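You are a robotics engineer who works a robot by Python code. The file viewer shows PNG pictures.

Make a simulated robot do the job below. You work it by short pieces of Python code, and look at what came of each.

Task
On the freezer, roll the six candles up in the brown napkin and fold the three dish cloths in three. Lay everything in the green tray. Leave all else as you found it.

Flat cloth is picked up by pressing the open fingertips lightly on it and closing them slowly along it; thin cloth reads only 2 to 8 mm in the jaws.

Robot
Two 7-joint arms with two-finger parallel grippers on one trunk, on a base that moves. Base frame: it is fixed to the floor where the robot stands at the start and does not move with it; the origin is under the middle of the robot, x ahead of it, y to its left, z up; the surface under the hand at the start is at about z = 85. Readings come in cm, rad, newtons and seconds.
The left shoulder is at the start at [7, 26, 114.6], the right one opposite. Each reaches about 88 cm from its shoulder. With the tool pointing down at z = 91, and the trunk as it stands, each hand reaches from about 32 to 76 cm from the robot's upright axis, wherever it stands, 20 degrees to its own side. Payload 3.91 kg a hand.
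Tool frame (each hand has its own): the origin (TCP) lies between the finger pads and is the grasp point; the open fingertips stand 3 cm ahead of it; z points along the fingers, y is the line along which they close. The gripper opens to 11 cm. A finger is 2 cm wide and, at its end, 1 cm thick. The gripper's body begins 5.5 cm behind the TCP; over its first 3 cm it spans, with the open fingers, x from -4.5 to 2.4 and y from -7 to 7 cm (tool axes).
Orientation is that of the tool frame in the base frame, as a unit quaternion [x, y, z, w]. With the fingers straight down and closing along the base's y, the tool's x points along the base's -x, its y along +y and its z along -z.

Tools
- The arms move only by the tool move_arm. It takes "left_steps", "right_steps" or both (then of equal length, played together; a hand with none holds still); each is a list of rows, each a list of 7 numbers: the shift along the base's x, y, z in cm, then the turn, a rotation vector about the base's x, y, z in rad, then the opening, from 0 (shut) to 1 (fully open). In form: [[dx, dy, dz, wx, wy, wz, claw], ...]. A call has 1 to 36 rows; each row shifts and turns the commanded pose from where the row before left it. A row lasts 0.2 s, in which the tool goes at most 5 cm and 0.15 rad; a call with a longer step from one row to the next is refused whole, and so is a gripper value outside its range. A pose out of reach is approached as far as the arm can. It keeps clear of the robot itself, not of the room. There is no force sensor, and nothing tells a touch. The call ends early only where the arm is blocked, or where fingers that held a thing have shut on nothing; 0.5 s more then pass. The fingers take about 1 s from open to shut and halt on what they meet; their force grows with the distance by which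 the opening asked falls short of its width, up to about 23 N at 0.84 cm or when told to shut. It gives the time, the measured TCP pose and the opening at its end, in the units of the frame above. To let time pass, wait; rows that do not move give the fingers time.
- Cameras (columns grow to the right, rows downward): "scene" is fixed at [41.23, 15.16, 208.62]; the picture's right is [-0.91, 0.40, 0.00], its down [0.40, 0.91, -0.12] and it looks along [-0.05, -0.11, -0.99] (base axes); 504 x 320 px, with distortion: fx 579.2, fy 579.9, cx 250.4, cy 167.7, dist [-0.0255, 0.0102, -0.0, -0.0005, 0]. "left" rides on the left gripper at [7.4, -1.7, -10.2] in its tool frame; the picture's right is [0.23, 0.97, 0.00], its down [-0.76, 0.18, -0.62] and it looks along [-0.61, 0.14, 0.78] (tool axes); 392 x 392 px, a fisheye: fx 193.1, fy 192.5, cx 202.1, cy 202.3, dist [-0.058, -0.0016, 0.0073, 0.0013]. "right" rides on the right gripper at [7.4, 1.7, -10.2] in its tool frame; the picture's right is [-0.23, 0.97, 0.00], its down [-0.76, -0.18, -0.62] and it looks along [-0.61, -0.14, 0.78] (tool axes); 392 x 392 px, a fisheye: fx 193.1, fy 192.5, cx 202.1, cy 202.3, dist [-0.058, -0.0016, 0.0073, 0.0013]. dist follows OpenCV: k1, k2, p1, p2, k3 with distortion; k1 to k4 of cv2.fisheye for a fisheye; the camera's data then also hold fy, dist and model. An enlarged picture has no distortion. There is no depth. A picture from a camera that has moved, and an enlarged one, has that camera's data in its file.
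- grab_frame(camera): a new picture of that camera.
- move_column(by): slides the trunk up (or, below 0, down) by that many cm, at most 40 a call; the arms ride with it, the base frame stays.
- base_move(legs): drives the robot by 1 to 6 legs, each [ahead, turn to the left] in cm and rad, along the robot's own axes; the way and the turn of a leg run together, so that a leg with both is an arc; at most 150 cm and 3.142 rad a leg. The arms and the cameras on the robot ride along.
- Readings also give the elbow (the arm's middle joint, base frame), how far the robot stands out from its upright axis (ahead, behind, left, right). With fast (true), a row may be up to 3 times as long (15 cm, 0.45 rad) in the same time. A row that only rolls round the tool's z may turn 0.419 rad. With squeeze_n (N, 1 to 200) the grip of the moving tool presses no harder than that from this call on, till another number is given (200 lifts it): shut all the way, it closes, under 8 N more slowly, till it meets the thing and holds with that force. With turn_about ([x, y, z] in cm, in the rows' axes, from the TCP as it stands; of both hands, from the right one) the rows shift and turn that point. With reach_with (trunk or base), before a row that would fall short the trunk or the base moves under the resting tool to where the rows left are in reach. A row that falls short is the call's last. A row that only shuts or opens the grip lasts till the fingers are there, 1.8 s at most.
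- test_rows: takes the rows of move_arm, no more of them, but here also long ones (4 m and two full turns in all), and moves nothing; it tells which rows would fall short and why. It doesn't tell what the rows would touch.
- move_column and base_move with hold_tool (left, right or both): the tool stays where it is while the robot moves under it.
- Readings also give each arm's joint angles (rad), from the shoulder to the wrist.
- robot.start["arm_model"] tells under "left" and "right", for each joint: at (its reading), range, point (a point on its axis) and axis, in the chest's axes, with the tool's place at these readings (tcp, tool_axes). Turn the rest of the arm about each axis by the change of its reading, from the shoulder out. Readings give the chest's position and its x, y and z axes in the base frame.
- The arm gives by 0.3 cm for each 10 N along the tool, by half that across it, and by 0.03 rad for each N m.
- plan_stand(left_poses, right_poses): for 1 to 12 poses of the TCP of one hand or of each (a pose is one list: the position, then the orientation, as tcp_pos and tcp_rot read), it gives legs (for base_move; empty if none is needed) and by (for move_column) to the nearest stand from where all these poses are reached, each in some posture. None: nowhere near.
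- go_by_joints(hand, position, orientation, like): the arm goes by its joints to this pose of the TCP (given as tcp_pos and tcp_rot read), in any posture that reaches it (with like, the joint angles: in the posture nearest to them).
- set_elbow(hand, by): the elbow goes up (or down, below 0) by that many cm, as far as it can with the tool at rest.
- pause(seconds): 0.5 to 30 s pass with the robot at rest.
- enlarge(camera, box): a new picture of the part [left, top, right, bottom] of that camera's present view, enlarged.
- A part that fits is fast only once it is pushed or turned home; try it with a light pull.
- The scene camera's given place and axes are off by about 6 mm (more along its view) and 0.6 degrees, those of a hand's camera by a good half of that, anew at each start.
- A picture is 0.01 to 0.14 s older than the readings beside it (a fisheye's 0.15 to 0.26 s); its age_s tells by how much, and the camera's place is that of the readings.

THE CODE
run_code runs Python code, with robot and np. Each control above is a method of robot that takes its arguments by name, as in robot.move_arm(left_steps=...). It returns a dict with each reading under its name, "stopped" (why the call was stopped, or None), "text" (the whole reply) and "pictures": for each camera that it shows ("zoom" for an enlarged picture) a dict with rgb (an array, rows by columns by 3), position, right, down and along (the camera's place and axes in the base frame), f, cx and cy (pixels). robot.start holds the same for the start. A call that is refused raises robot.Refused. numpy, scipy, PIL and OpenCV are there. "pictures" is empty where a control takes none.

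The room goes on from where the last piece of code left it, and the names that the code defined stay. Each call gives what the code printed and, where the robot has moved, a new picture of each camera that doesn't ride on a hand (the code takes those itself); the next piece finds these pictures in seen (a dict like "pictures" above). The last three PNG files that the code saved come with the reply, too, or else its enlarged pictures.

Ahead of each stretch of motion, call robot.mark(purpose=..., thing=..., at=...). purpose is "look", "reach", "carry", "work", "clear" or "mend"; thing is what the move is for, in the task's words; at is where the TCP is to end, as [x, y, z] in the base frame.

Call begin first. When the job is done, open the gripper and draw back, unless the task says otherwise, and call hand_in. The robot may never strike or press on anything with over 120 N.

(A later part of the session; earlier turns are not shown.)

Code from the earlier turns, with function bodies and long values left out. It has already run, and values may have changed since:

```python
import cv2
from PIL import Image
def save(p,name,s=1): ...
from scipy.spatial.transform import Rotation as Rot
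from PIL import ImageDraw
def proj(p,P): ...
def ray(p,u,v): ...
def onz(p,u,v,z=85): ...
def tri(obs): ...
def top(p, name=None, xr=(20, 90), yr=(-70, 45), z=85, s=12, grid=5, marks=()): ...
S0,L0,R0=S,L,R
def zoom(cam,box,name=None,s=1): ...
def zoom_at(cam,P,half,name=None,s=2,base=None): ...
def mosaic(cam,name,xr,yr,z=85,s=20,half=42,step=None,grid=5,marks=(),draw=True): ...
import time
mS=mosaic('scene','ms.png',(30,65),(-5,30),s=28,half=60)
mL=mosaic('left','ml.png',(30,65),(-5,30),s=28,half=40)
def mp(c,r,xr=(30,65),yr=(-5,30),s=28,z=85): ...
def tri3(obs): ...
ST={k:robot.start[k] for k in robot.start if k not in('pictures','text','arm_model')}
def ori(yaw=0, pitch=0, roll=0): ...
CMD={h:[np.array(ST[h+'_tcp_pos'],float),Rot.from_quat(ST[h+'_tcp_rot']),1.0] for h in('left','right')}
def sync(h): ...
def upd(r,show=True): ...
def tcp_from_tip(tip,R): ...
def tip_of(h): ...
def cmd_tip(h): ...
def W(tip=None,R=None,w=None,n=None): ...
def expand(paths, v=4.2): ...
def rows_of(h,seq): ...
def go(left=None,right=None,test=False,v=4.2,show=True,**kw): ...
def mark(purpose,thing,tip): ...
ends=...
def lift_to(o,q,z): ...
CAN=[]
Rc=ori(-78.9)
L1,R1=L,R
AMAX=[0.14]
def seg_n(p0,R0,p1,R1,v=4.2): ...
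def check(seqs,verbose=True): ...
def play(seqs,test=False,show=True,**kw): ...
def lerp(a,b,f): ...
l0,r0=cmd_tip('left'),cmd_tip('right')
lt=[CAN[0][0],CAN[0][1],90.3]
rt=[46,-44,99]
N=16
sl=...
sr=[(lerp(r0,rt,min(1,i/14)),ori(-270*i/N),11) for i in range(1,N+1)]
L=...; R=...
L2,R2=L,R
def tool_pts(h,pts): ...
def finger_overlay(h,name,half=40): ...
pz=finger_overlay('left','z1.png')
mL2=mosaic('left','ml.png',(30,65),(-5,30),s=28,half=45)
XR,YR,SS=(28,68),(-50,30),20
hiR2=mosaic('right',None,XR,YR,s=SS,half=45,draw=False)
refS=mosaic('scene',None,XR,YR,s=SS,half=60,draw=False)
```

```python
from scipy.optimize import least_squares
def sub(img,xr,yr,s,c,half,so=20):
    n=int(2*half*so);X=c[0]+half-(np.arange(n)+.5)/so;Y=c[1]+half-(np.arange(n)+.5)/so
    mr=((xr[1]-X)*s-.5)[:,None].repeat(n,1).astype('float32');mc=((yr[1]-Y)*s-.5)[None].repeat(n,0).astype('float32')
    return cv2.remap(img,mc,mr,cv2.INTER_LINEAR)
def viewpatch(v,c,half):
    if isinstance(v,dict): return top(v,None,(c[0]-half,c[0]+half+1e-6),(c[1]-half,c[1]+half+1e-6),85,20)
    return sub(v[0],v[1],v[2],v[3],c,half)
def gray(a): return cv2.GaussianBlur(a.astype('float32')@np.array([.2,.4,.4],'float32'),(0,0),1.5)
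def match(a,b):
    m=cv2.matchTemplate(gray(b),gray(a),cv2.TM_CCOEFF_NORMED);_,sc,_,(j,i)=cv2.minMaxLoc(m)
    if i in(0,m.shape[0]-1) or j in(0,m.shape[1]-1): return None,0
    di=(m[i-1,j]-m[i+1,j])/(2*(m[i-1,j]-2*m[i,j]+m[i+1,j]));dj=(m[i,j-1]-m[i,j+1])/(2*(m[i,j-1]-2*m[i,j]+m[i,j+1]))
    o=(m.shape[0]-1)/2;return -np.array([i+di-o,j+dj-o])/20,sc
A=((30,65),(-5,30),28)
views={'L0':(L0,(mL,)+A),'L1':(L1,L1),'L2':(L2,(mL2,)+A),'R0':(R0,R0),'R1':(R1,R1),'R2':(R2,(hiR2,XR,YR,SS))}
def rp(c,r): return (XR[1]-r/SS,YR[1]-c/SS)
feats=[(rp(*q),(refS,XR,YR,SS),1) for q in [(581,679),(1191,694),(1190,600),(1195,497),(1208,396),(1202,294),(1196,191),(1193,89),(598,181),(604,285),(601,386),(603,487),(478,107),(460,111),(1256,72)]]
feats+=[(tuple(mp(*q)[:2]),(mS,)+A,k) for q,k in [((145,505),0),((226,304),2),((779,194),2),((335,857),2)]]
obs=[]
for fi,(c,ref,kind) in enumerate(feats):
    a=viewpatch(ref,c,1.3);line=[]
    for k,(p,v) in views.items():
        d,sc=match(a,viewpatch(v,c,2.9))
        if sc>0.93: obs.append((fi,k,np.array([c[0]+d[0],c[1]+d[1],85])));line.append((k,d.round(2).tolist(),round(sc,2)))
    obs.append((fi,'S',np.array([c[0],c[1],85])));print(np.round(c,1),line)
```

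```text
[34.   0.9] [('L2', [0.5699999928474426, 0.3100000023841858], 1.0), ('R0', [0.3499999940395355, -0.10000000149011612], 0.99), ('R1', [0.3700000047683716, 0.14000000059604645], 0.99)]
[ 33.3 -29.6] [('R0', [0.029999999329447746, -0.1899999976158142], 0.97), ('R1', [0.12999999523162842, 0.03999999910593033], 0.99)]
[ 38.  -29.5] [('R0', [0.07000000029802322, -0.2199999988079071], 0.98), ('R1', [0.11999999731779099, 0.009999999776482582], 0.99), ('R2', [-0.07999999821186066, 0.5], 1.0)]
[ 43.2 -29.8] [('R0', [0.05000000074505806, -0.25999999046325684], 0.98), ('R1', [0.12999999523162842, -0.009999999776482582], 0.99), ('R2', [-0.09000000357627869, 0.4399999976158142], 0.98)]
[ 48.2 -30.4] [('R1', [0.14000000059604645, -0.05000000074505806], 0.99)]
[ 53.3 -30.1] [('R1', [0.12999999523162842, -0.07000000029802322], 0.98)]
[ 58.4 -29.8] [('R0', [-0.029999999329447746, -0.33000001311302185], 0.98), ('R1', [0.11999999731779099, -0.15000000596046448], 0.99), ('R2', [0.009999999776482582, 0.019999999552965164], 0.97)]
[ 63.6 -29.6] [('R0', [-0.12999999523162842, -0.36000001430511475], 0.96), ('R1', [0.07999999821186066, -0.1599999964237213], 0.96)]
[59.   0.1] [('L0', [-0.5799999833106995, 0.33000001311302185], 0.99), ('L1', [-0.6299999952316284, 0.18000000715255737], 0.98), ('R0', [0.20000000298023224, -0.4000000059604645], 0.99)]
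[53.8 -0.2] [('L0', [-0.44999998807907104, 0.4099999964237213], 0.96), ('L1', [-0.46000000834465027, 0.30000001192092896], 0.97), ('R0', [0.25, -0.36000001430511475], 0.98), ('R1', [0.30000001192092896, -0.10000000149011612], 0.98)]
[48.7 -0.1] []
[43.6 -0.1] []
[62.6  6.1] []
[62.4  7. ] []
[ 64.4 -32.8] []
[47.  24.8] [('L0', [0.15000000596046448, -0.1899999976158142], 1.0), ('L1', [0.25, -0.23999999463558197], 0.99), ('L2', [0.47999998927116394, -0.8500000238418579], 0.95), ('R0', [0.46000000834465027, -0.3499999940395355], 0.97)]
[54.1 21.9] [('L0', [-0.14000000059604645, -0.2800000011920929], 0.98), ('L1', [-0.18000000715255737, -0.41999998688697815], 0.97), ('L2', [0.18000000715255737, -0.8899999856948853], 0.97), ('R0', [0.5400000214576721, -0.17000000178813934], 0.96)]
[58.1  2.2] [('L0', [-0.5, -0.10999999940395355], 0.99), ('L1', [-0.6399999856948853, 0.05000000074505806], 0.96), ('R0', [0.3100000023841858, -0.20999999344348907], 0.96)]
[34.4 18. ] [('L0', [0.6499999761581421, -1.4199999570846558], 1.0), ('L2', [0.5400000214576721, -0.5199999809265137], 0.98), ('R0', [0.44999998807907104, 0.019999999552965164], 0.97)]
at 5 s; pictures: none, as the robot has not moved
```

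```python
ob=[o for o in obs if not(o[0]==18 and o[1]=='L0')]
kinds=[f[2] for f in feats]
extra={'rail1':{'S':(310,286),'L0':(321,289),'R0':(294,256),'L2':(330,283)},
 'rail5':{'S':(400,733),'L0':(405,735),'R0':(383,709)},
 'wick5':{'S':(830,617),'L0':(846,627),'R0':(815,589),'L2':(859,623)},
 'wick4':{'S':(812,526),'L0':(829,538),'L2':(842,533)},
 'wick3':{'S':(794,437),'L0':(813,447),'L2':(825,440)},
 'wick6':{'S':(848,705),'R0':(833,680),'L2':(876,716)},
 'redc':{'L0':(128,110),'R0':(126,89),'L2':(145,104)}}
for k,d in extra.items():
    fi=len(kinds);kinds.append(3)
    for v,q in d.items(): ob.append((fi,v,mp(*q)))
cams={k:v[0] for k,v in views.items()};cams['S']=S0
def frame(p): return np.stack([p['right'],p['down'],p['along']],1)
ids=sorted(set(o[0] for o in ob if sum(1 for q in ob if q[0]==o[0])>1));ob=[o for o in ob if o[0] in ids]
X0=np.array([np.mean([o[2] for o in ob if o[0]==i],0) for i in ids])
# left finger tips seen in the enlarged picture (inner front corners)
fing=[((424,272),(1,-2.27/2,3)),((850,372),(1,2.27/2,3))]
fingW=[(ray(pz,(u+.5)/3-.5,(v+.5)/3-.5),tool_pts('left',q)) for (u,v),q in fing]
def res(x):
    cor={'S':x[:6],'L':x[6:12],'R':x[12:18]};zt=x[18];P=x[19:].reshape(-1,3);out=[]
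    for i,k,q in ob:
        p=cams[k];F=frame(p);c=cor[k[0]];o=p['position']+F@c[:3]
        d=q-p['position'];d=F@Rot.from_rotvec(c[3:]).apply(F.T@d);X=P[ids.index(i)]
        e=o+d*(X[2]-o[2])/d[2]-X;out+=list(e[:2]/0.05)
    for j,i in enumerate(ids):
        if kinds[i]==0: out.append((P[j,2]-zt)/0.02)
        if kinds[i]==1: out.append((P[j,2]-zt-0.12)/0.08)
    F=frame(L2);c=cor['L']
    for d,X in fingW:
        d=F@Rot.from_rotvec(c[3:]).apply(F.T@d);e=np.cross(X-L2['position']-F@c[:3],d);out+=[e@L2['down']/0.04,e@L2['right']/0.15]
    out+=list(x[:3]/0.6)+list(x[3:6]/0.0105)
    for c in(x[6:12],x[12:18]): out+=list(c[:3]/0.3)+list(c[3:]/0.007)
    return np.array(out)
sol=least_squares(res,np.r_[np.zeros(18),85,X0.ravel()],loss='soft_l1');x=sol.x
cov=np.linalg.inv(sol.jac.T@sol.jac)
print('rms',np.sqrt(np.mean(sol.fun**2)),'zt',x[18],np.sqrt(cov[18,18]))
COR={'scene':x[:6],'left':x[6:12],'right':x[12:18]}
for k,c in COR.items(): print(k,c[:3].round(2),np.degrees(c[3:]).round(2))
for i,P in zip(ids,x[19:].reshape(-1,3)): print(i,kinds[i],P.round(2))
def fix(p,cam):
    if p.get('fixed'): return p
    p=dict(p);F=frame(p);c=COR[cam];p['position']=p['position']+F@c[:3];F=F@Rot.from_rotvec(c[3:]).as_matrix()
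    p['right'],p['down'],p['along']=F.T;p['fixed']=True;return p
def repoint(p,cam,q,z):
    u,v=proj(p,q);return onz(fix(p,cam),u,v,z)
for a,b in ends:
    Aa=repoint(S0,'scene',mp(*a),86.25);B=repoint(S0,'scene',mp(*b),86.25);d=(B-Aa)/np.linalg.norm(B-Aa);print((Aa+7.85*d).round(2),np.degrees(np.arctan2(d[0],-d[1])).round(1))
```

```text
rms 0.9945271728473803 zt 85.07968976114412 0.22346283849266266
scene [-0.25 -0.06  1.16] [ 0.12  0.02 -0.04]
left [-0.28  0.25 -0.76] [-0.04  0.6  -0.67]
right [-0.36 -0.3   0.09] [-0.26  0.53 -0.33]
0 1 [34.1   0.61 85.19]
1 1 [ 33.39 -29.59  85.22]
2 1 [ 38.03 -29.51  85.27]
3 1 [ 43.11 -29.76  85.25]
4 1 [ 48.14 -30.4   85.21]
5 1 [ 53.18 -30.08  85.21]
6 1 [ 58.33 -29.88  85.09]
7 1 [ 63.31 -29.66  85.18]
8 1 [58.74 -0.27 85.17]
9 1 [53.57 -0.53 85.2 ]
15 0 [46.89 24.26 85.08]
16 2 [53.95 21.36 85.37]
17 2 [57.81  1.85 85.38]
18 2 [34.38 17.41 85.42]
19 3 [54.5  18.43 86.16]
20 3 [38.87 15.22 86.09]
21 3 [43.    0.21 86.55]
22 3 [46.09  0.82 86.53]
23 3 [49.23  1.45 86.54]
24 3 [39.88 -0.43 86.57]
25 3 [61.11 25.29 85.27]
[53.73 11.37 86.25] 11.1
[50.56 10.85 86.25] 11.2
[47.44 10.21 86.25] 11.2
[44.28  9.58 86.25] 11.2
[41.17  8.95 86.25] 11.2
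[38.03  8.31 86.25] 11.0
at 5 s; pictures: none, as the robot has not moved
```

```python
def grab(cam): return fix(robot.grab_frame(camera=cam)['pictures'][cam],cam)
def zoom(cam,box,name=None,s=1):
    p=fix(robot.enlarge(camera=cam,box=list(box))['pictures']['zoom'],cam)
    if name: save(p,name,s)
    return p
def zoom_at(cam,P,half,name=None,s=2,base=None):
    b=base or grab(cam)
    u,v=proj(b,P);H,W_=b['rgb'].shape[:2];hx=half;hy=half*H/W_
    u=min(max(u,hx),W_-hx);v=min(max(v,hy),H-hy)
    return zoom(cam,[int(round(u-hx)),int(round(v-hy)),int(round(u+hx)),int(round(v+hy))],name,s)
def mosaic(cam,name,xr,yr,z=85.2,s=20,half=None,grid=5,marks=(),draw=True):
    half=half or (70 if cam=='scene' else 55)
    b=grab(cam)
    H=int((xr[1]-xr[0])*s);W_=int((yr[1]-yr[0])*s)
    X=xr[1]-(np.arange(H)+.5)/s;Y=yr[1]-(np.arange(W_)+.5)/s
    P=np.stack([np.repeat(X[:,None],W_,1),np.repeat(Y[None],H,0),np.full((H,W_),z)],-1)
    uvb=proj(b,P).astype('float32');h,w=b['rgb'].shape[:2]
    out=cv2.remap(np.asarray(b['rgb']).astype('uint8'),uvb[...,0],uvb[...,1],cv2.INTER_CUBIC)
    ok=(uvb[...,0]>0)&(uvb[...,0]<w)&(uvb[...,1]>0)&(uvb[...,1]<h)
    hx=half;hy=half*h/w
    u0,u1=uvb[...,0][ok].min(),uvb[...,0][ok].max();v0,v1=uvb[...,1][ok].min(),uvb[...,1][ok].max()
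    best=np.zeros((H,W_))
    def cs(a,b_,hh):
        n=max(1,int(np.ceil((b_-a)/(1.8*hh))));return [(a+b_)/2] if n==1 else np.linspace(a+hh*.9,b_-hh*.9,n)
    for u in cs(u0,u1,hx):
        for v in cs(v0,v1,hy):
            u=min(max(u,hx),w-hx);v=min(max(v,hy),h-hy)
            if not (ok&(abs(uvb[...,0]-u)<hx*.9)&(abs(uvb[...,1]-v)<hy*.9)).any(): continue
            try: p=zoom(cam,[int(u-hx),int(v-hy),int(u+hx),int(v+hy)])
            except Exception as e: continue
            uv=proj(p,P).astype('float32');hh,ww=p['rgb'].shape[:2]
            m=np.minimum(np.minimum(uv[...,0],ww-1-uv[...,0]),np.minimum(uv[...,1],hh-1-uv[...,1]))
            sc=np.where(m>1,p['f']+m*1e-3,0);sel=sc>best
            im=cv2.remap(np.asarray(p['rgb']).astype('uint8'),uv[...,0],uv[...,1],cv2.INTER_CUBIC)
            out[sel]=im[sel];best[sel]=sc[sel]
    I=Image.fromarray(out);D=ImageDraw.Draw(I,'RGBA')
    if draw:
        for x in range(int(np.ceil(xr[0]/grid)*grid),int(xr[1])+1,grid):
            r=(xr[1]-x)*s;D.line([0,r,W_,r],fill=(0,255,255,80 if x%10==0 else 45));D.text((2,r-11),str(x),fill=(255,0,255,255))
        for y in range(int(np.ceil(yr[0]/grid)*grid),int(yr[1])+1,grid):
            c=(yr[1]-y)*s;D.line([c,0,c,H],fill=(0,255,255,80 if y%10==0 else 45));D.text((c+2,H-12),str(y),fill=(255,0,255,255))
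    for m in marks:
        c=(yr[1]-m[1])*s;r=(xr[1]-m[0])*s;D.ellipse([c-4,r-4,c+4,r+4],outline=(255,0,255,255),width=2)
    if name: I.save(name)
    return out
CAN=[]
for a,b in ends:
    Aa=repoint(S0,'scene',mp(*a),86.4);B=repoint(S0,'scene',mp(*b),86.4);d=(B-Aa)/np.linalg.norm(B-Aa);CAN.append(Aa+7.85*d)
for q in [(309,346),(326,438),(343,531),(359,622),(376,714),(393,806)]: 
    P=repoint(L2,'left',mp(*q),86.4);print((P+7.85*np.array([.193,-.981,0])).round(2))
c=CAN[0]
r=go([W([c[0],c[1],88.0],Rc,2.2,1),W([c[0],c[1],86.7],None,None,1),W([c[0],c[1],86.15],None,None,1)])
p=zoom_at('left',tool_pts('left',[0,0,2.5]),45,'z1.png',2.5)
```

```text
[53.74 11.42 86.4 ]
[50.58 10.79 86.4 ]
[47.38 10.15 86.4 ]
[44.26  9.55 86.4 ]
[41.1   8.92 86.4 ]
[37.94  8.28 86.4 ]
t 6.1 stop: None
  left [53.76, 11.32, 89.25] cmd [53.72 11.37 89.15] dang 0.004 w 2.27 elb [42.6, 29.5, 127.3] q [ 1.96  0.16 -2.22  1.68 -0.95  0.32  1.69]
  right [46.04, -44.1, 102.06] cmd [ 46. -44. 102.] dang 0.004 w 11.02 elb [24.8, -55.4, 130.8] q [ 2.4   0.95 -2.33  1.9  -1.39  0.41  0.81]
at 6 s; pictures: scene, z1.png
```

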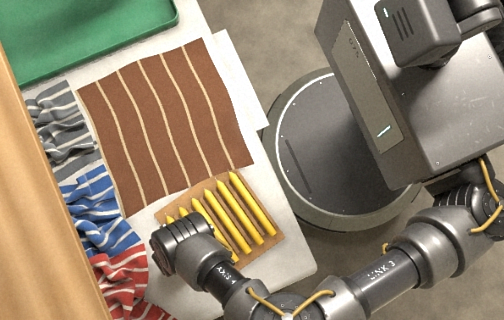

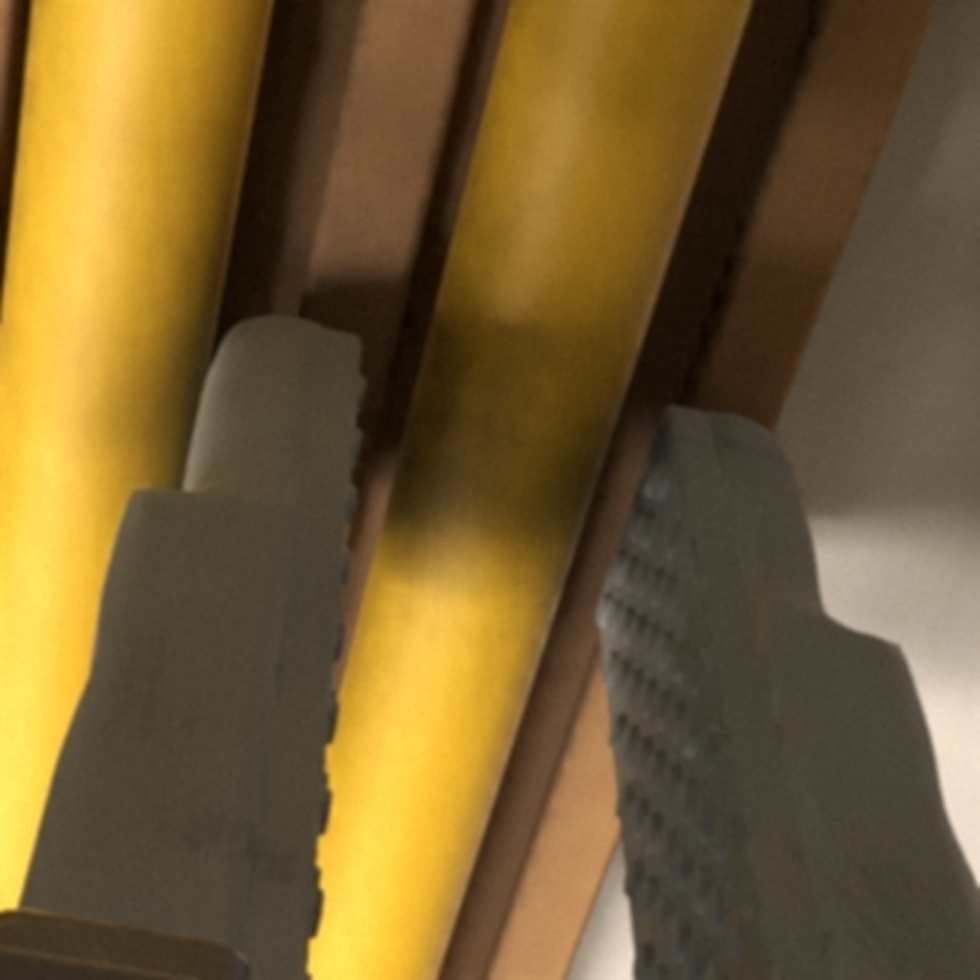

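```python
r=go([W([c[0],c[1],85.87],None,None,1)])
p=zoom_at('left',tool_pts('left',[0,0,2.5]),45,'z1.png',2)
r=go([W(None,None,0,1)],squeeze_n=10);print(r['text'])
p=zoom_at('left',tool_pts('left',[0,0,2.5]),45,'z2.png',2)
```

```text
t 6.6 stop: None
  left [53.78, 11.31, 89.03] cmd [53.72 11.37 88.87] dang 0.004 w 2.3 elb [42.7, 29.5, 127.1] q [ 1.96  0.16 -2.22  1.68 -0.95  0.32  1.69]
  right [46.03, -44.1, 102.06] cmd [ 46. -44. 102.] dang 0.004 w 11.02 elb [24.8, -55.4, 130.8] q [ 2.4   0.95 -2.33  1.9  -1.39  0.41  0.81]
t 7.4 stop: None
  left [53.76, 11.28, 89.03] cmd [53.72 11.37 88.87] dang 0.005 w 1.55 elb [42.7, 29.4, 127.1] q [ 1.96  0.16 -2.22  1.68 -0.95  0.32  1.69]
  right [46.02, -44.09, 102.06] cmd [ 46. -44. 102.] dang 0.004 w 11.02 elb [24.8, -55.4, 130.8] q [ 2.4   0.95 -2.33  1.9  -1.39  0.41  0.81]
time: 7.4
left_tcp_pos: [53.76, 11.28, 89.03]
left_tcp_rot: [0.637, 0.771, 0.001, 0.001]
left_grip_width: 1.55
left_joint angles: [1.957, 0.155, -2.22, 1.676, -0.953, 0.321, 1.686]
left_elbow: [42.7, 29.4, 127.1]
right_tcp_pos: [46.02, -44.09, 102.06]
right_tcp_rot: [-0.706, 0.708, 0.001, 0.001]
right_grip_width: 11.02
right_joint angles: [2.398, 0.946, -2.328, 1.897, -1.388, 0.41, 0.813]
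right_elbow: [24.8, -55.4, 130.8]
left joints allow a turn about the tool's z of: [4.712, -1.396]
trunk travel left (down, up): [-65.6, 28.4]
robot x, y, heading: [0.24, -0.03, 0.003]
stands out: [60.0, 28.0, 36.0, 64.0]
chest position: [-0.01, -0.02, 114.63]
chest axes: [[1.0, 0.0, 0.0002], [0.0, 1.0, 0.0001], [-0.0002, -0.0001, 1.0]]
at 7 s; pictures: scene, z1.png, z2.png
```

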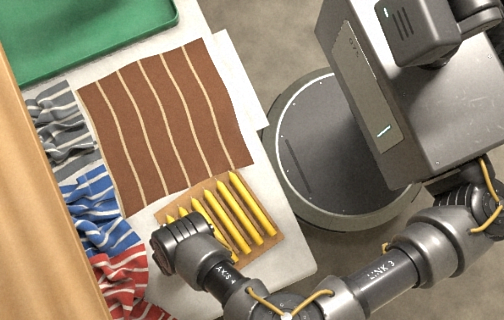

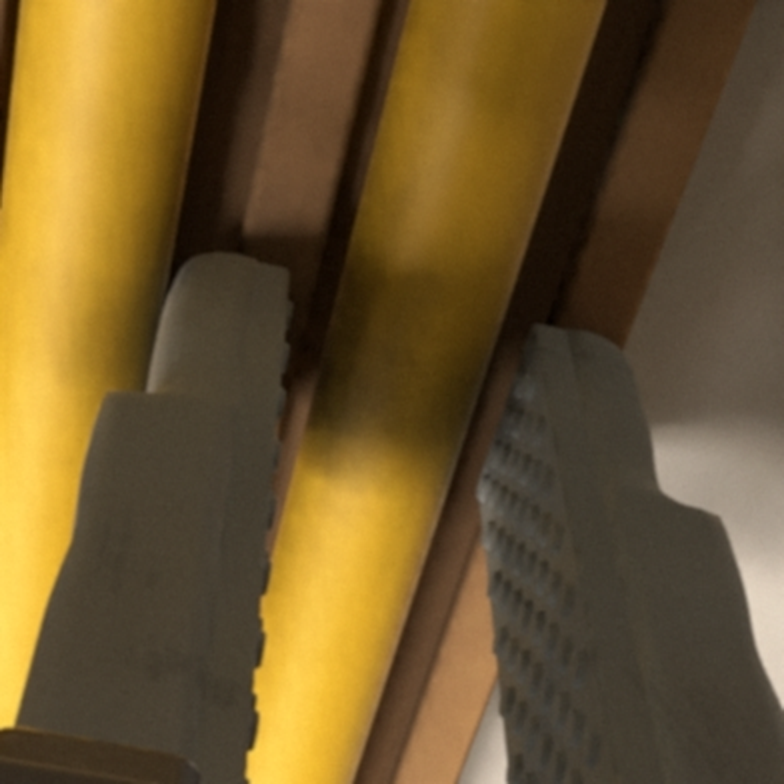

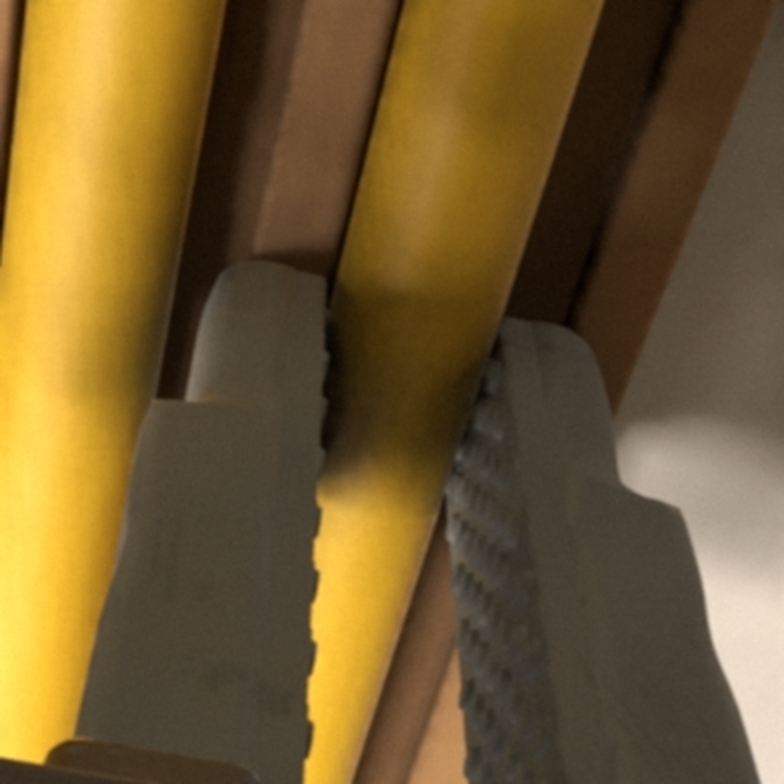

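```python
YC=-14.7;X1=48.2;RL=ori(-90)
mark('carry','candle onto the napkin',[X1,YC,85.6])
r=go([W([c[0],c[1],87.2],None,0,1),W([c[0]-.3,c[1]-1.5,89.6],None,0,1),W([X1+.3,YC+2,89.3],RL,0),W([X1,YC,87.3],None,0,1),W([X1,YC,86.1],None,0,1),W([X1,YC,85.62],None,0,1)])
p=zoom_at('left',tool_pts('left',[0,0,2.5]),70,'z1.png',2)
p=zoom_at('right',[X1,YC-6,86],30,'z2.png',2)
```

```text
11 rows: left hand would fall short: row 9 (row 9: joint 2, 5 at its end (1 is at the shoulder); short by 0.6 cm and 0.0 rad; no clear posture reaches the last pose from here; it does with the base 10.0 cm ahead and 0.0 to the left; it does with the tool turned by [0.0, -0.262, 0.0] rad about the base axes; with reach_with the robot looks for a place from which the rows are in reach)
Traceback (most recent call last):
  File "code17", line 4, in <module>
    r=go([W([c[0],c[1],87.2],None,0,1),W([c[0]-.3,c[1]-1.5,89.6],None,0,1),W([X1+.3,YC+2,89.3],RL,0),W([X1,YC,87.3],None,0,1),W([X1,YC,86.1],None,0,1),W([X1,YC,85.62],None,0,1)])
  File "code9", line 50, in go
    return play(expand(paths,v),test,show,**kw)
  File "code10", line 18, in play
    if not check(seqs,False): raise RuntimeError('out of reach, not run')
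                              ^^^^^^^^^^^^^^^^^^^^^^^^^^^^^^^^^^^^^^^^^^^
RuntimeError: out of reach, not run
at 7 s; pictures: scene
```

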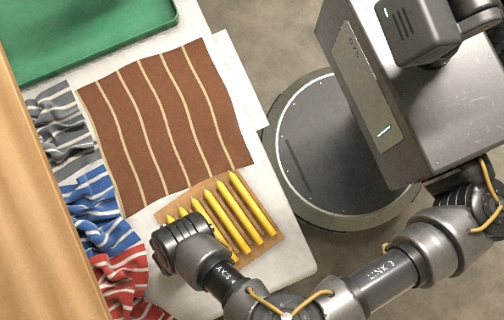

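```python
AM=robot.start['arm_model']
def fk(h,q):
    m=AM[h];Rm=np.eye(3);t=np.zeros(3);P=[];Ax=[]
    for i in range(7):
        a=np.array(m['axis'][i]);a/=np.linalg.norm(a);p=np.array(m['point'][i]);P.append(Rm@p+t);Ax.append(Rm@a)
        Ri=cv2.Rodrigues(a*(q[i]-m['at'][i]))[0];t=Rm@(p-Ri@p)+t;Rm=Rm@Ri
    return Rm@np.array(m['tcp'])+t,Rm@np.array(m['tool_axes']).T,np.array(P),np.array(Ax)
def ik(h,tip,R,head=0,zc=114.55,base=(0,0),q0=None,margin=0.03):
    Rb=Rot.from_euler('z',head,degrees=True).as_matrix();p=Rb.T@(tcp_from_tip(tip,R)-[base[0],base[1],zc]);Rt=Rb.T@R.as_matrix()
    lo,hi=np.array(AM[h]['range']).T;lo=lo+margin;hi=hi-margin
    q=np.clip(np.array(q0 if q0 is not None else ST[h+'_joint angles'],float),lo+1e-3,hi-1e-3)
    def f(q):
        x,Rm,P,Ax=fk(h,q);return np.r_[x-p,30*cv2.Rodrigues(Rm@Rt.T)[0].ravel()]
    def J(q):
        x,Rm,P,Ax=fk(h,q);return np.vstack([np.cross(Ax,x-P).T,30*Ax.T])
    s=least_squares(f,q,J,bounds=(lo,hi),max_nfev=60);return np.linalg.norm(s.fun),s.x
for h in('left','right'): print(fk(h,ST[h+'_joint angles'])[0]+[0,0,114.6],ST[h+'_tcp_pos'])
def reachmap(h,R,head=0,zc=114.55,z=85.3,ys=range(30,-66,-5),xs=range(70,29,-5),base=(0,0)):
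    print(h,'head',head,'zc',zc);print('   '+''.join('%4d'%y for y in ys))
    for x in xs: print('%3d'%x+''.join('   #' if ik(h,[x,y,z],R,head,zc,base)[0]<0.1 else '   .' for y in ys))
reachmap('left',ori(-90),0);reachmap('left',ori(-90,-25),0);reachmap('left',ori(-90),-15);reachmap('right',ori(-270),0);reachmap('right',ori(-270),-15)
```

```text
[53.71729083 11.29207652 88.96717697] [53.76, 11.28, 89.03]
[ 45.99123584 -44.09112775 102.0402083 ] [46.02, -44.09, 102.06]
left head 0 zc 114.55
     30  25  20  15  10   5   0  -5 -10 -15 -20 -25 -30 -35 -40 -45 -50 -55 -60 -65
 70   #   .   .   .   .   .   .   .   .   .   .   .   .   .   .   .   .   .   .   .
 65   .   .   .   .   .   .   #   .   .   .   .   .   .   .   .   .   .   .   .   .
 60   #   #   #   .   .   .   .   .   .   .   .   .   .   .   .   .   .   .   .   .
 55   #   #   #   #   #   #   .   .   .   .   .   .   .   .   .   .   .   .   .   .
 50   #   #   #   #   #   #   #   .   .   .   .   .   .   .   .   .   .   .   .   .
 45   #   .   #   #   #   #   #   #   .   .   .   .   .   .   .   .   .   .   .   .
 40   .   .   #   .   .   #   #   #   #   .   .   .   .   .   .   .   .   .   .   .
 35   #   .   #   #   .   .   #   #   .   .   .   .   .   .   .   .   .   .   .   .
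 30   .   .   .   .   #   #   .   #   #   .   .   .   .   .   .   .   .   .   .   .
left head 0 zc 114.55
     30  25  20  15  10   5   0  -5 -10 -15 -20 -25 -30 -35 -40 -45 -50 -55 -60 -65
 70   #   #   #   #   #   .   .   .   #   .   .   .   .   .   .   .   .   .   .   .
 65   .   #   #   #   #   #   .   #   #   .   .   .   .   .   .   .   .   .   .   .
 60   #   #   #   #   #   #   #   #   #   .   .   .   .   .   .   .   .   .   .   .
 55   .   .   #   #   #   #   #   #   #   .   .   .   .   .   .   .   .   .   .   .
 50   #   .   #   #   #   #   #   .   #   .   .   .   .   .   .   .   .   .   .   .
 45   #   #   #   #   #   #   #   .   #   .   .   .   .   .   .   .   .   .   .   .
 40   .   .   .   .   #   #   #   #   .   .   .   .   .   .   .   .   .   .   .   .
 35   .   .   .   .   .   #   #   .   .   .   .   .   .   .   .   .   .   .   .   .
 30   .   .   .   .   .   .   .   .   .   .   .   .   .   .   .   .   .   .   .   .
left head -15 zc 114.55
     30  25  20  15  10   5   0  -5 -10 -15 -20 -25 -30 -35 -40 -45 -50 -55 -60 -65
 70   .   .   .   .   .   .   #   #   .   .   .   .   .   .   .   .   .   .   .   .
 65   #   #   #   #   #   .   .   .   .   .   .   .   .   .   .   .   .   .   .   .
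 60   #   #   #   #   #   #   #   #   .   .   .   .   .   .   .   .   .   .   .   .
 55   #   #   #   #   .   #   #   #   #   .   .   .   .   .   .   .   .   .   .   .
 50   #   #   .   .   .   .   #   #   #   .   #   .   .   .   .   .   .   .   .   .
 45   #   #   #   #   .   .   .   #   #   #   .   #   .   .   .   .   .   .   .   .
 40   .   .   .   .   #   #   .   .   #   #   .   #   .   .   .   .   .   .   .   .
 35   .   .   .   .   .   #   #   .   #   #   #   .   .   .   .   .   .   .   .   .
 30   .   .   .   .   .   .   #   #   #   .   #   .   .   .   .   .   .   .   .   .
right head 0 zc 114.55
     30  25  20  15  10   5   0  -5 -10 -15 -20 -25 -30 -35 -40 -45 -50 -55 -60 -65
 70   .   .   .   .   .   .   .   .   .   #   .   .   #   .   .   .   .   .   .   .
 65   .   .   .   .   .   .   #   #   .   #   #   #   #   #   .   .   .   .   .   .
 60   .   .   .   .   .   #   #   #   #   .   .   #   #   .   #   .   #   .   .   .
 55   .   .   .   .   .   #   .   #   #   .   #   #   #   #   #   #   .   .   .   .
 50   .   .   .   .   .   .   #   #   #   #   #   #   #   #   #   #   #   #   .   .
 45   .   .   .   .   .   .   #   #   #   #   #   .   #   #   #   #   #   #   #   #
 40   .   .   .   .   #   #   #   #   #   #   #   #   #   #   #   #   #   #   #   .
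 35   .   .   .   .   #   #   #   #   #   #   #   .   #   #   #   .   .   #   .   .
 30   .   .   .   .   #   #   #   #   #   .   .   .   .   .   .   .   .   .   .   #
right head -15 zc 114.55
     30  25  20  15  10   5   0  -5 -10 -15 -20 -25 -30 -35 -40 -45 -50 -55 -60 -65
 70   .   .   .   .   .   .   .   .   .   .   .   .   .   .   .   .   .   .   .   .
 65   .   .   .   .   .   .   .   .   .   .   .   .   .   .   .   .   .   .   .   .
 60   .   .   .   .   .   .   .   .   .   #   #   #   #   #   .   #   .   .   .   .
 55   .   .   .   .   .   .   .   #   #   #   #   #   #   #   #   .   #   .   .   .
 50   .   .   .   .   .   .   #   .   #   #   #   #   #   #   #   #   .   .   .   .
 45   .   .   .   .   .   .   #   .   #   #   #   #   #   #   #   #   #   #   .   .
 40   .   .   .   .   .   .   .   #   #   #   #   #   #   #   #   #   #   #   #   #
 35   .   .   .   .   .   .   #   #   #   #   #   #   #   .   .   #   #   #   #   #
 30   .   .   .   .   .   .   #   #   .   #   #   #   #   .   #   #   #   #   #   #
at 7 s; pictures: none, as the robot has not moved
```

```python
def ik1(h,p,Rt,q,lo,hi,it=150):
    q=q.copy();lam=1.0
    def f(q):
        x,Rm,P,Ax=fk(h,q);return np.r_[p-x,30*Rot.from_matrix(Rt@Rm.T).as_rotvec()],np.vstack([np.cross(Ax,x-P).T,30*Ax.T])
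    e,J=f(q)
    for i in range(it):
        if np.linalg.norm(e)<0.03: break
        free=np.ones(7,bool)
        for k in range(4):
            Jf=J*free;dq=Jf.T@np.linalg.solve(Jf@Jf.T+lam*np.eye(6),e)
            bad=((q<=lo+1e-6)&(dq<0))|((q>=hi-1e-6)&(dq>0))
            if not bad.any(): break
            free&=~bad
        dq*=min(1,0.25/(np.abs(dq).max()+1e-9));qn=np.clip(q+dq,lo,hi);en,Jn=f(qn)
        if np.linalg.norm(en)<np.linalg.norm(e)-1e-4: q,e,J=qn,en,Jn;lam=max(lam*.5,0.05)
        else:
            lam*=5
            if lam>1e4: break
    return np.linalg.norm(e),q
def ik(h,tip,R,head=0,zc=114.55,base=(0,0),q0=None,margin=0.02):
    Rb=Rot.from_euler('z',head,degrees=True).as_matrix();p=Rb.T@(tcp_from_tip(tip,R)-[base[0],base[1],zc]);Rt=Rb.T@R.as_matrix()
    lo,hi=np.array(AM[h]['range']).T;lo=lo+margin;hi=hi-margin
    return ik1(h,p,Rt,np.clip(np.array(q0 if q0 is not None else ST[h+'_joint angles'],float),lo,hi),lo,hi)
t=time.time()
reachmap('left',ori(-90),0);reachmap('left',ori(-90,-25),0);reachmap('left',ori(-90),-15);reachmap('right',ori(-270),0);reachmap('right',ori(-270),-15);print(time.time()-t)
```

```text
left head 0 zc 114.55
     30  25  20  15  10   5   0  -5 -10 -15 -20 -25 -30 -35 -40 -45 -50 -55 -60 -65
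 70   #   #   #   #   .   .   .   .   .   .   .   .   .   .   .   .   .   .   .   .
 65   #   #   #   #   #   #   #   .   .   .   .   .   .   .   .   .   .   .   .   .
 60   #   #   #   #   #   #   #   #   .   .   .   .   .   .   .   .   .   .   .   .
 55   #   #   #   #   #   #   #   #   #   .   .   .   .   .   .   .   .   .   .   .
 50   #   #   #   #   #   #   #   #   #   .   .   .   .   .   .   .   .   .   .   .
 45   #   #   #   #   #   #   #   #   #   .   .   .   .   .   .   .   .   .   .   .
 40   #   #   #   #   #   #   #   #   #   .   .   .   .   .   .   .   .   .   .   .
 35   #   #   #   #   #   #   #   #   #   .   .   .   .   .   .   .   .   .   .   .
 30   .   .   .   .   #   #   #   #   #   .   .   .   .   .   .   .   .   .   .   .
left head 0 zc 114.55
     30  25  20  15  10   5   0  -5 -10 -15 -20 -25 -30 -35 -40 -45 -50 -55 -60 -65
 70   #   #   #   #   #   #   #   #   #   .   .   .   .   .   .   .   .   .   .   .
 65   #   #   #   #   #   #   #   #   #   .   .   .   .   .   .   .   .   .   .   .
 60   #   #   #   #   #   #   #   #   #   .   .   .   .   .   .   .   .   .   .   .
 55   #   #   #   #   #   #   #   #   #   .   .   .   .   .   .   .   .   .   .   .
 50   #   #   #   #   #   #   #   #   #   .   .   .   .   .   .   .   .   .   .   .
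 45   #   #   #   #   #   #   #   #   #   .   .   .   .   .   .   .   .   .   .   .
 40   .   .   .   .   #   #   #   #   .   .   .   .   .   .   .   .   .   .   .   .
 35   .   .   .   .   .   #   #   .   .   .   .   .   .   .   .   .   .   .   .   .
 30   .   .   .   .   .   .   .   .   .   .   .   .   .   .   .   .   .   .   .   .
left head -15 zc 114.55
     30  25  20  15  10   5   0  -5 -10 -15 -20 -25 -30 -35 -40 -45 -50 -55 -60 -65
 70   #   #   #   #   #   #   #   #   .   .   .   .   .   .   .   .   .   .   .   .
 65   #   #   #   #   #   #   #   #   #   #   .   .   .   .   .   .   .   .   .   .
 60   #   #   #   #   #   #   #   #   #   #   .   .   .   .   .   .   .   .   .   .
 55   #   #   #   #   #   #   #   #   #   #   #   .   .   .   .   .   .   .   .   .
 50   #   #   #   #   #   #   #   #   #   #   #   .   .   .   .   .   .   .   .   .
 45   #   #   #   #   #   #   #   #   #   #   #   #   .   .   .   .   .   .   .   .
 40   .   .   .   .   #   #   #   #   #   #   #   #   .   .   .   .   .   .   .   .
 35   .   .   .   .   .   #   #   #   #   #   #   .   .   .   .   .   .   .   .   .
 30   .   .   .   .   .   .   #   #   #   #   #   .   .   .   .   .   .   .   .   .
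right head 0 zc 114.55
     30  25  20  15  10   5   0  -5 -10 -15 -20 -25 -30 -35 -40 -45 -50 -55 -60 -65
 70   .   .   .   .   .   .   .   .   .   #   #   #   #   #   .   .   .   .   .   .
 65   .   .   .   .   .   .   #   #   #   #   #   #   #   #   #   #   #   .   .   .
 60   .   .   .   .   .   #   #   #   #   #   #   #   #   #   #   #   #   #   #   .
 55   .   .   .   .   #   #   #   #   #   #   #   #   #   #   #   #   #   #   #   #
 50   .   .   .   .   #   #   #   #   #   #   #   #   #   #   #   #   #   #   #   #
 45   .   .   .   .   #   #   #   #   #   #   #   #   #   #   #   #   #   #   #   #
 40   .   .   .   .   #   #   #   #   #   #   #   #   #   #   #   #   #   #   #   #
 35   .   .   .   .   #   #   #   #   #   #   #   #   #   #   #   #   #   #   .   .
 30   .   .   .   .   #   #   #   #   #   .   .   .   .   .   .   #   .   .   .   .
right head -15 zc 114.55
     30  25  20  15  10   5   0  -5 -10 -15 -20 -25 -30 -35 -40 -45 -50 -55 -60 -65
 70   .   .   .   .   .   .   .   .   .   .   .   .   .   .   .   .   .   .   .   .
 65   .   .   .   .   .   .   .   .   .   .   .   .   .   .   .   .   .   .   .   .
 60   .   .   .   .   .   .   .   .   .   #   #   #   #   #   #   #   .   .   .   .
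 55   .   .   .   .   .   .   .   #   #   #   #   #   #   #   #   #   #   #   .   .
 50   .   .   .   .   .   .   #   #   #   #   #   #   #   #   #   #   #   #   #   #
 45   .   .   .   .   .   .   #   #   #   #   #   #   #   #   #   #   #   #   #   #
 40   .   .   .   .   .   .   #   #   #   #   #   #   #   #   #   #   #   #   #   #
 35   .   .   .   .   .   .   #   #   #   #   #   #   #   #   #   #   #   #   #   #
 30   .   .   .   .   .   .   #   #   #   #   #   #   #   #   #   #   #   #   #   #
5.363050937652588
at 7 s; pictures: none, as the robot has not moved
```

```python
for hd in(-10,-12):
    print(hd,[round(ik('left',t,R_,hd,margin=0.06)[0],2) for t,R_ in [([48.2,YC,85.6],RL),([46.6,YC,86],ori(-90,-30)),([43.4,YC,86],ori(-90,-30)),([38,8.3,86],Rc),([34.5,-2,85.2],RL),([34.5,-2,85.2],ori(-90,-15)),([62,-2,85.2],RL),([64.8,-14.5,85.2],ori(-90,-15))]],
      [round(ik('right',t,R_,hd,margin=0.06)[0],2) for t,R_ in [([34.5,-28,85.2],ori(-270)),([34.5,-28,85.2],ori(-270,-15)),([62,-28,85.2],ori(-270)),([62,-28,85.2],ori(-270,10)),([65,-31.5,85.2],ori(-270))]])
```

```text
-10 [np.float64(0.01), np.float64(0.09), np.float64(1.46), np.float64(0.01), np.float64(0.01), np.float64(0.0), np.float64(0.0), np.float64(0.03)] [np.float64(0.0), np.float64(2.05), np.float64(0.0), np.float64(0.73), np.float64(0.0)]
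-12 [np.float64(0.0), np.float64(0.0), np.float64(0.86), np.float64(0.02), np.float64(0.02), np.float64(0.0), np.float64(0.0), np.float64(0.01)] [np.float64(0.0), np.float64(1.25), np.float64(0.01), np.float64(1.38), np.float64(0.03)]
at 7 s; pictures: none, as the robot has not moved
```

```python
def tab(hd,zc,Ls,Rs=()):
    print(hd,zc,'L',' '.join('%.1f'%ik('left',t,R_,hd,zc,margin=0.06)[0] for t,R_ in Ls),' R',' '.join('%.1f'%ik('right',t,R_,hd,zc,margin=0.06)[0] for t,R_ in Rs))
Ls=[([48.2,YC,85.6],RL),([46.6,YC,86],ori(-90,-30)),([43.4,YC,86],ori(-90,-30)),([45,YC,86],ori(-90,30)),([48.2,YC,86],ori(-90,30)),([38,8.3,86],Rc),([34.5,-2,85.2],RL),([34.5,-2,85.2],ori(-90,-15)),([62,-2,85.2],RL),([64.8,-14.5,85.2],ori(-90,-15))]
Rs=[([34.5,-28,85.2],ori(-270)),([34.5,-28,85.2],ori(-270,-15)),([62,-28,85.2],ori(-270)),([62,-28,85.2],ori(-270,10)),([65,-31.5,85.2],ori(-270))]
for zc in(108,114.55,121,127):
    for hd in(-10,-15,-18): tab(hd,zc,Ls,Rs)
```

```text
-10 108 L 0.0 0.0 0.5 0.0 0.0 0.0 0.0 0.0 0.0 0.0  R 0.0 3.0 0.0 1.1 0.0
-15 108 L 0.0 0.0 0.0 0.0 0.0 1.0 0.0 0.2 0.0 0.0  R 0.0 0.9 0.0 2.7 1.0
-18 108 L 0.0 0.0 0.0 0.0 0.0 2.2 0.0 1.2 0.0 0.0  R 0.0 0.0 0.0 3.6 2.0
-10 114.55 L 0.0 0.1 1.5 0.0 0.0 0.0 0.0 0.0 0.0 0.0  R 0.0 2.0 0.0 0.7 0.0
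-15 114.55 L 0.0 0.0 0.0 0.0 0.0 0.4 0.0 0.0 0.0 0.0  R 0.0 0.0 0.0 2.4 0.8
-18 114.55 L 0.0 0.0 0.0 0.0 0.0 1.6 0.0 0.5 0.0 0.0  R 0.0 0.0 0.0 3.4 1.8
-10 121 L 0.0 0.4 1.8 0.0 0.5 0.0 0.0 0.0 0.0 0.0  R 0.0 0.0 0.0 0.9 0.0
-15 121 L 0.0 0.0 0.5 0.0 0.0 0.0 0.0 0.0 0.0 0.0  R 0.0 0.0 0.0 2.6 1.1
-18 121 L 0.0 0.0 0.0 0.0 0.0 0.0 0.0 0.0 0.0 0.0  R 0.0 0.0 0.0 3.7 2.2
-10 127 L 0.0 0.1 1.6 0.4 1.4 0.0 0.0 0.0 0.0 0.0  R 0.0 0.0 0.0 1.6 0.1
-15 127 L 0.0 0.0 0.5 0.0 0.0 0.0 0.0 0.0 0.0 0.0  R 0.0 0.0 0.0 3.3 1.9
-18 127 L 0.0 0.0 0.0 0.0 0.0 0.0 0.0 0.0 0.0 0.0  R 0.0 0.0 0.6 4.4 3.0
at 7 s; pictures: none, as the robot has not moved
```

```python
X1=44.2
mark('carry','candle onto the napkin',[X1,YC,85.6])
r=go([W([c[0],c[1],87.0],None,0,1),W([c[0]-.3,c[1],89.8],None,0,1)],show=False)
def turn(deg,**kw):
    r=robot.base_move(legs=[[0,float(np.radians(deg))]],**kw);upd(r,False)
    for h in CMD: sync(h)
    print('base',r['robot x, y, heading'],r['stopped'],r['chest position'],np.degrees(np.arctan2(r['chest axes'][0][1],r['chest axes'][0][0])).round(2));upd(r);return r
r=turn(-12)
r=go([W([X1+.3,YC+1.5,88.8],RL,0),W([X1,YC,87.0],None,0,1),W([X1,YC,86.0],None,0,1),W([X1,YC,85.62],None,0,1)])
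p=zoom_at('left',tool_pts('left',[0,0,2.5]),90,'z1.png',2)
mosaic('left','ml.png',(30,60),(-30,25),s=20);
```

```text
base [-0.03, 0.15, -0.21] None [-0.01, -0.08, 114.6] -12.11
t 9.9 stop: None
  left [54.58, -0.25, 92.89] cmd [54.58 -0.25 92.89] dang 0.000 w 1.55 elb [46.8, 20.4, 130.0] q [ 2.04  0.17 -2.2   1.7  -0.97  0.39  1.7 ]
  right [35.72, -52.75, 102.03] cmd [ 35.72 -52.75 102.03] dang 0.000 w 11.02 elb [12.6, -59.4, 130.8] q [ 2.4   0.95 -2.33  1.9  -1.39  0.41  0.82]
t 11.6 stop: None
  left [44.23, -14.7, 88.62] cmd [ 44.2  -14.7   88.62] dang 0.000 w 1.55 elb [44.3, 7.0, 125.9] q [ 1.92 -0.19 -2.06  1.61 -1.    0.32  2.02]
  right [35.76, -52.72, 102.03] cmd [ 35.72 -52.75 102.03] dang 0.000 w 11.02 elb [12.6, -59.4, 130.8] q [ 2.4   0.95 -2.33  1.9  -1.39  0.41  0.82]
at 12 s; pictures: scene, z1.png, ml.png
```

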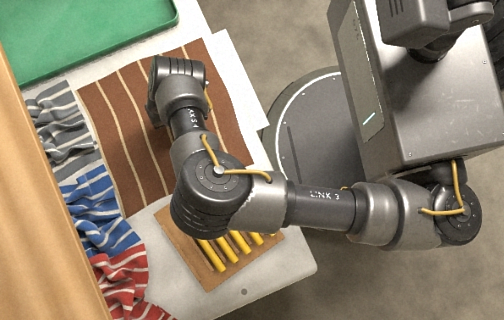

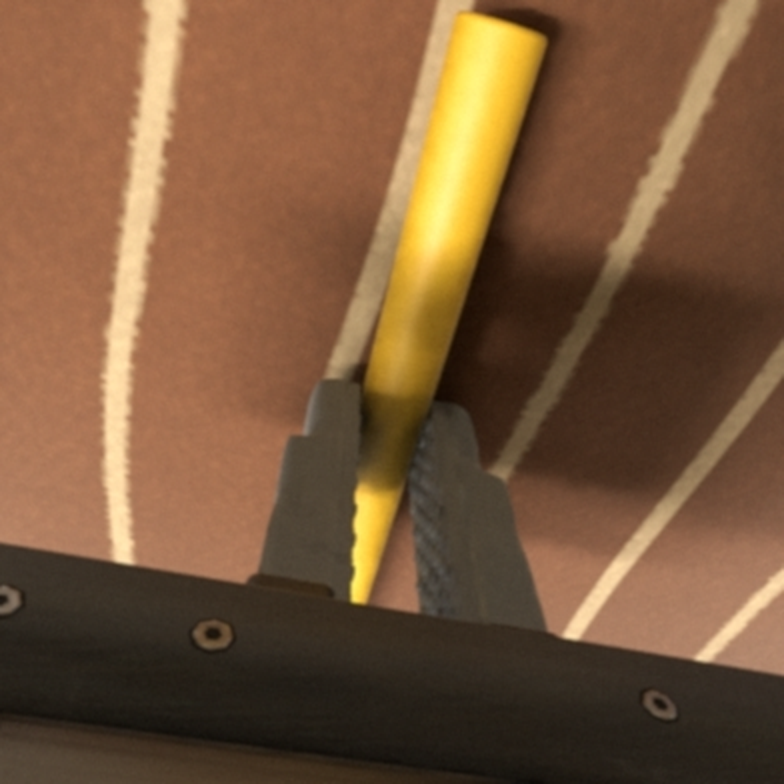

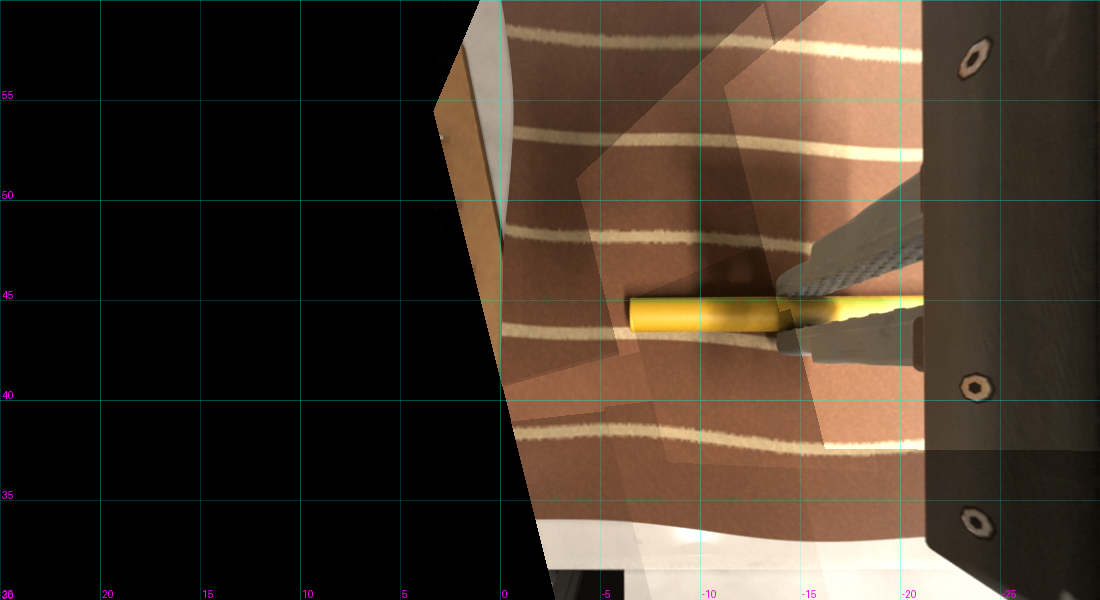

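```python
mark('clear','candle on the napkin',[X1,YC,89])
r=go([W(None,None,2.2,1),W([X1,YC,87.2],None,None,1)],show=False)
c=CAN[1];mark('reach','second candle',[c[0],c[1],86.05])
r=go([W([X1+.3,YC+2.5,89.6],None,None,1),W([c[0],c[1],89.3],Rc,2.15)])
def candles_in(img,xr,yr,s):
    hsv=cv2.cvtColor(img,cv2.COLOR_RGB2HSV);m=(hsv[...,0]>17)&(hsv[...,0]<32)&(hsv[...,1]>150)&(hsv[...,2]>60)
    return m
def candle_profile(img,xr,yr,s,y):
    m=candles_in(img,xr,yr,s);cidx=int((yr[1]-y)*s);col=m[:,cidx-2:cidx+3].mean(1)>.5
    d=np.diff(np.r_[0,col,0].astype(int));a=np.where(d==1)[0];b=np.where(d==-1)[0]
    return [(round(xr[1]-(i+j)/2/s,2),round((j-i)/s,2)) for i,j in zip(a,b) if j-i>.5*s]
def rack_check(name='ml.png'):
    img=mosaic('left',name,(32,60),(-2,24),s=25,z=86.42)
    out=[]
    for y in(15.5,13.5):
        pr=candle_profile(img,(32,60),(-2,24),25,y);print(y,pr);out.append(pr)
    print('expected at 15.5',[round(k[0]-(15.5-k[1])*0.197,2) for k in CAN]);return out
rack_check()
img=mosaic('scene','ms.png',(30,66),(-34,6),s=22,z=86.05)
for y in(-9,-20): print(y,candle_profile(img,(30,66),(-34,6),22,y))
```

```text
t 14.6 stop: None
  left [50.54, 10.98, 92.31] cmd [50.55 10.84 92.3 ] dang 0.008 w 2.23 elb [46.2, 31.9, 129.8] q [ 2.07  0.47 -2.2   2.06 -1.02  0.22  1.91]
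  right [35.77, -52.64, 102.07] cmd [ 35.72 -52.75 102.03] dang 0.000 w 11.02 elb [12.6, -59.4, 130.8] q [ 2.4   0.95 -2.33  1.9  -1.39  0.41  0.82]
15.5 [(np.float64(49.86), np.float64(1.64)), (np.float64(46.54), np.float64(1.64)), (np.float64(43.22), np.float64(1.64)), (np.float64(39.94), np.float64(1.8)), (np.float64(36.62), np.float64(1.88))]
13.5 [(np.float64(50.24), np.float64(1.68)), (np.float64(46.94), np.float64(1.72)), (np.float64(43.62), np.float64(1.64)), (np.float64(40.3), np.float64(1.72)), (np.float64(37.0), np.float64(1.84))]
expected at 15.5 [np.float64(52.9), np.float64(49.63), np.float64(46.39), np.float64(43.12), np.float64(39.88), np.float64(36.62)]
-9 [(np.float64(44.55), np.float64(0.82)), (np.float64(43.64), np.float64(0.55))]
-20 [(np.float64(44.32), np.float64(1.64))]
at 15 s; pictures: scene, ml.png, ms.png
```

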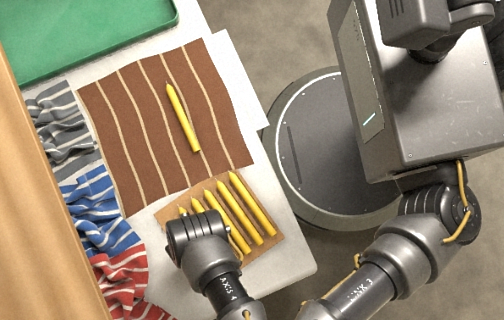

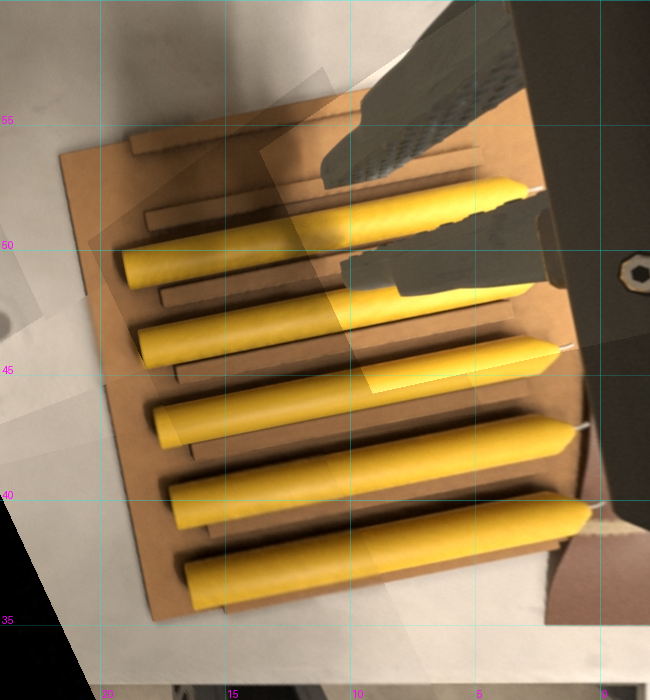

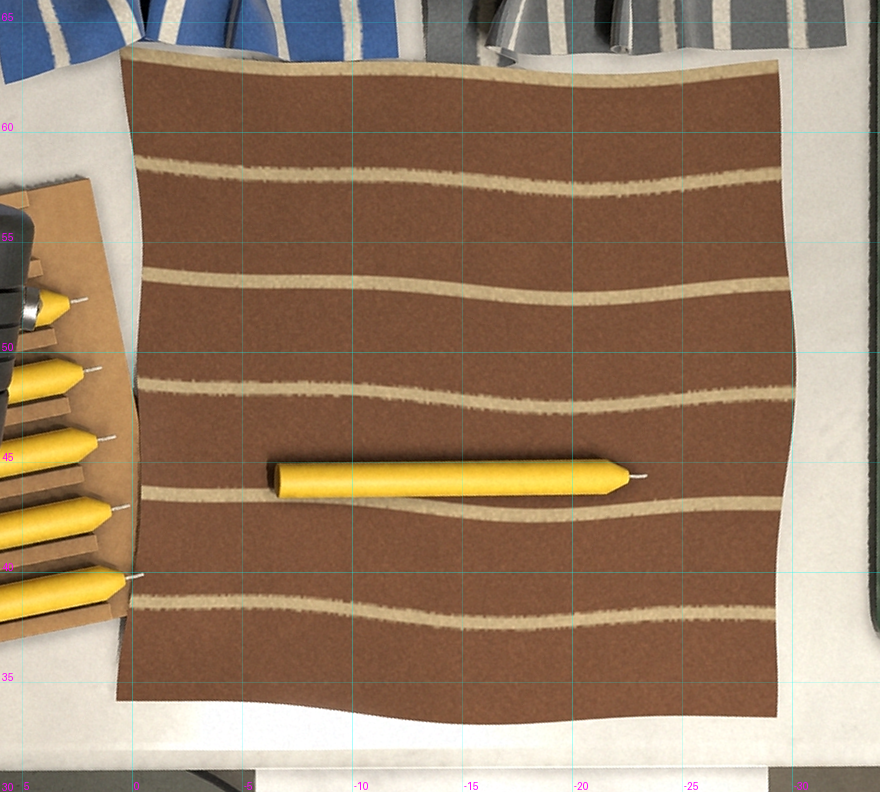

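```python
def pick(c):
    r=go([W([c[0],c[1],87.3],Rc,None,1),W([c[0],c[1],86.4],None,None,1),W([c[0],c[1],86.06],None,None,1),W(None,None,0,1)],squeeze_n=10,show=False)
    print('pick',tip_of('left').round(2),ST['left_grip_width']);assert 1.4<ST['left_grip_width']<1.7
def carry(c,cx,cz,pitch,yaw=-89.5,name='candle onto the napkin'):
    R_=ori(yaw,pitch);tip=np.array([cx,YC,cz])+0.33*R_.apply([0,0,1]);mark('carry',name,tip)
    zc=max(89.4,cz+2.6)
    r=go([W([c[0],c[1],87.2],None,0,1),W([c[0],c[1]-1,zc],None,0,1),W([tip[0]+.4,YC+1.5,zc],R_,0),W(tip+[.2,0,1.3],None,0,1),W(tip+[0,0,.35],None,0,1),W(tip,None,0,1)],show=False)
    print('place',tip_of('left').round(2),tip.round(2),ST['left_grip_width']);return tip
c=CAN[1]+[.2,0,0];pick(c)
tp=carry(c,46.02,86.47,30)
p=zoom_at('left',tool_pts('left',[0,0,2.5]),70,'z1.png',2)
```

```text
pick [50.81 10.86 86.05] 1.55
place [ 45.87 -14.69  86.17] [ 45.86 -14.7   86.18] 1.55
at 20 s; pictures: scene, z1.png
```

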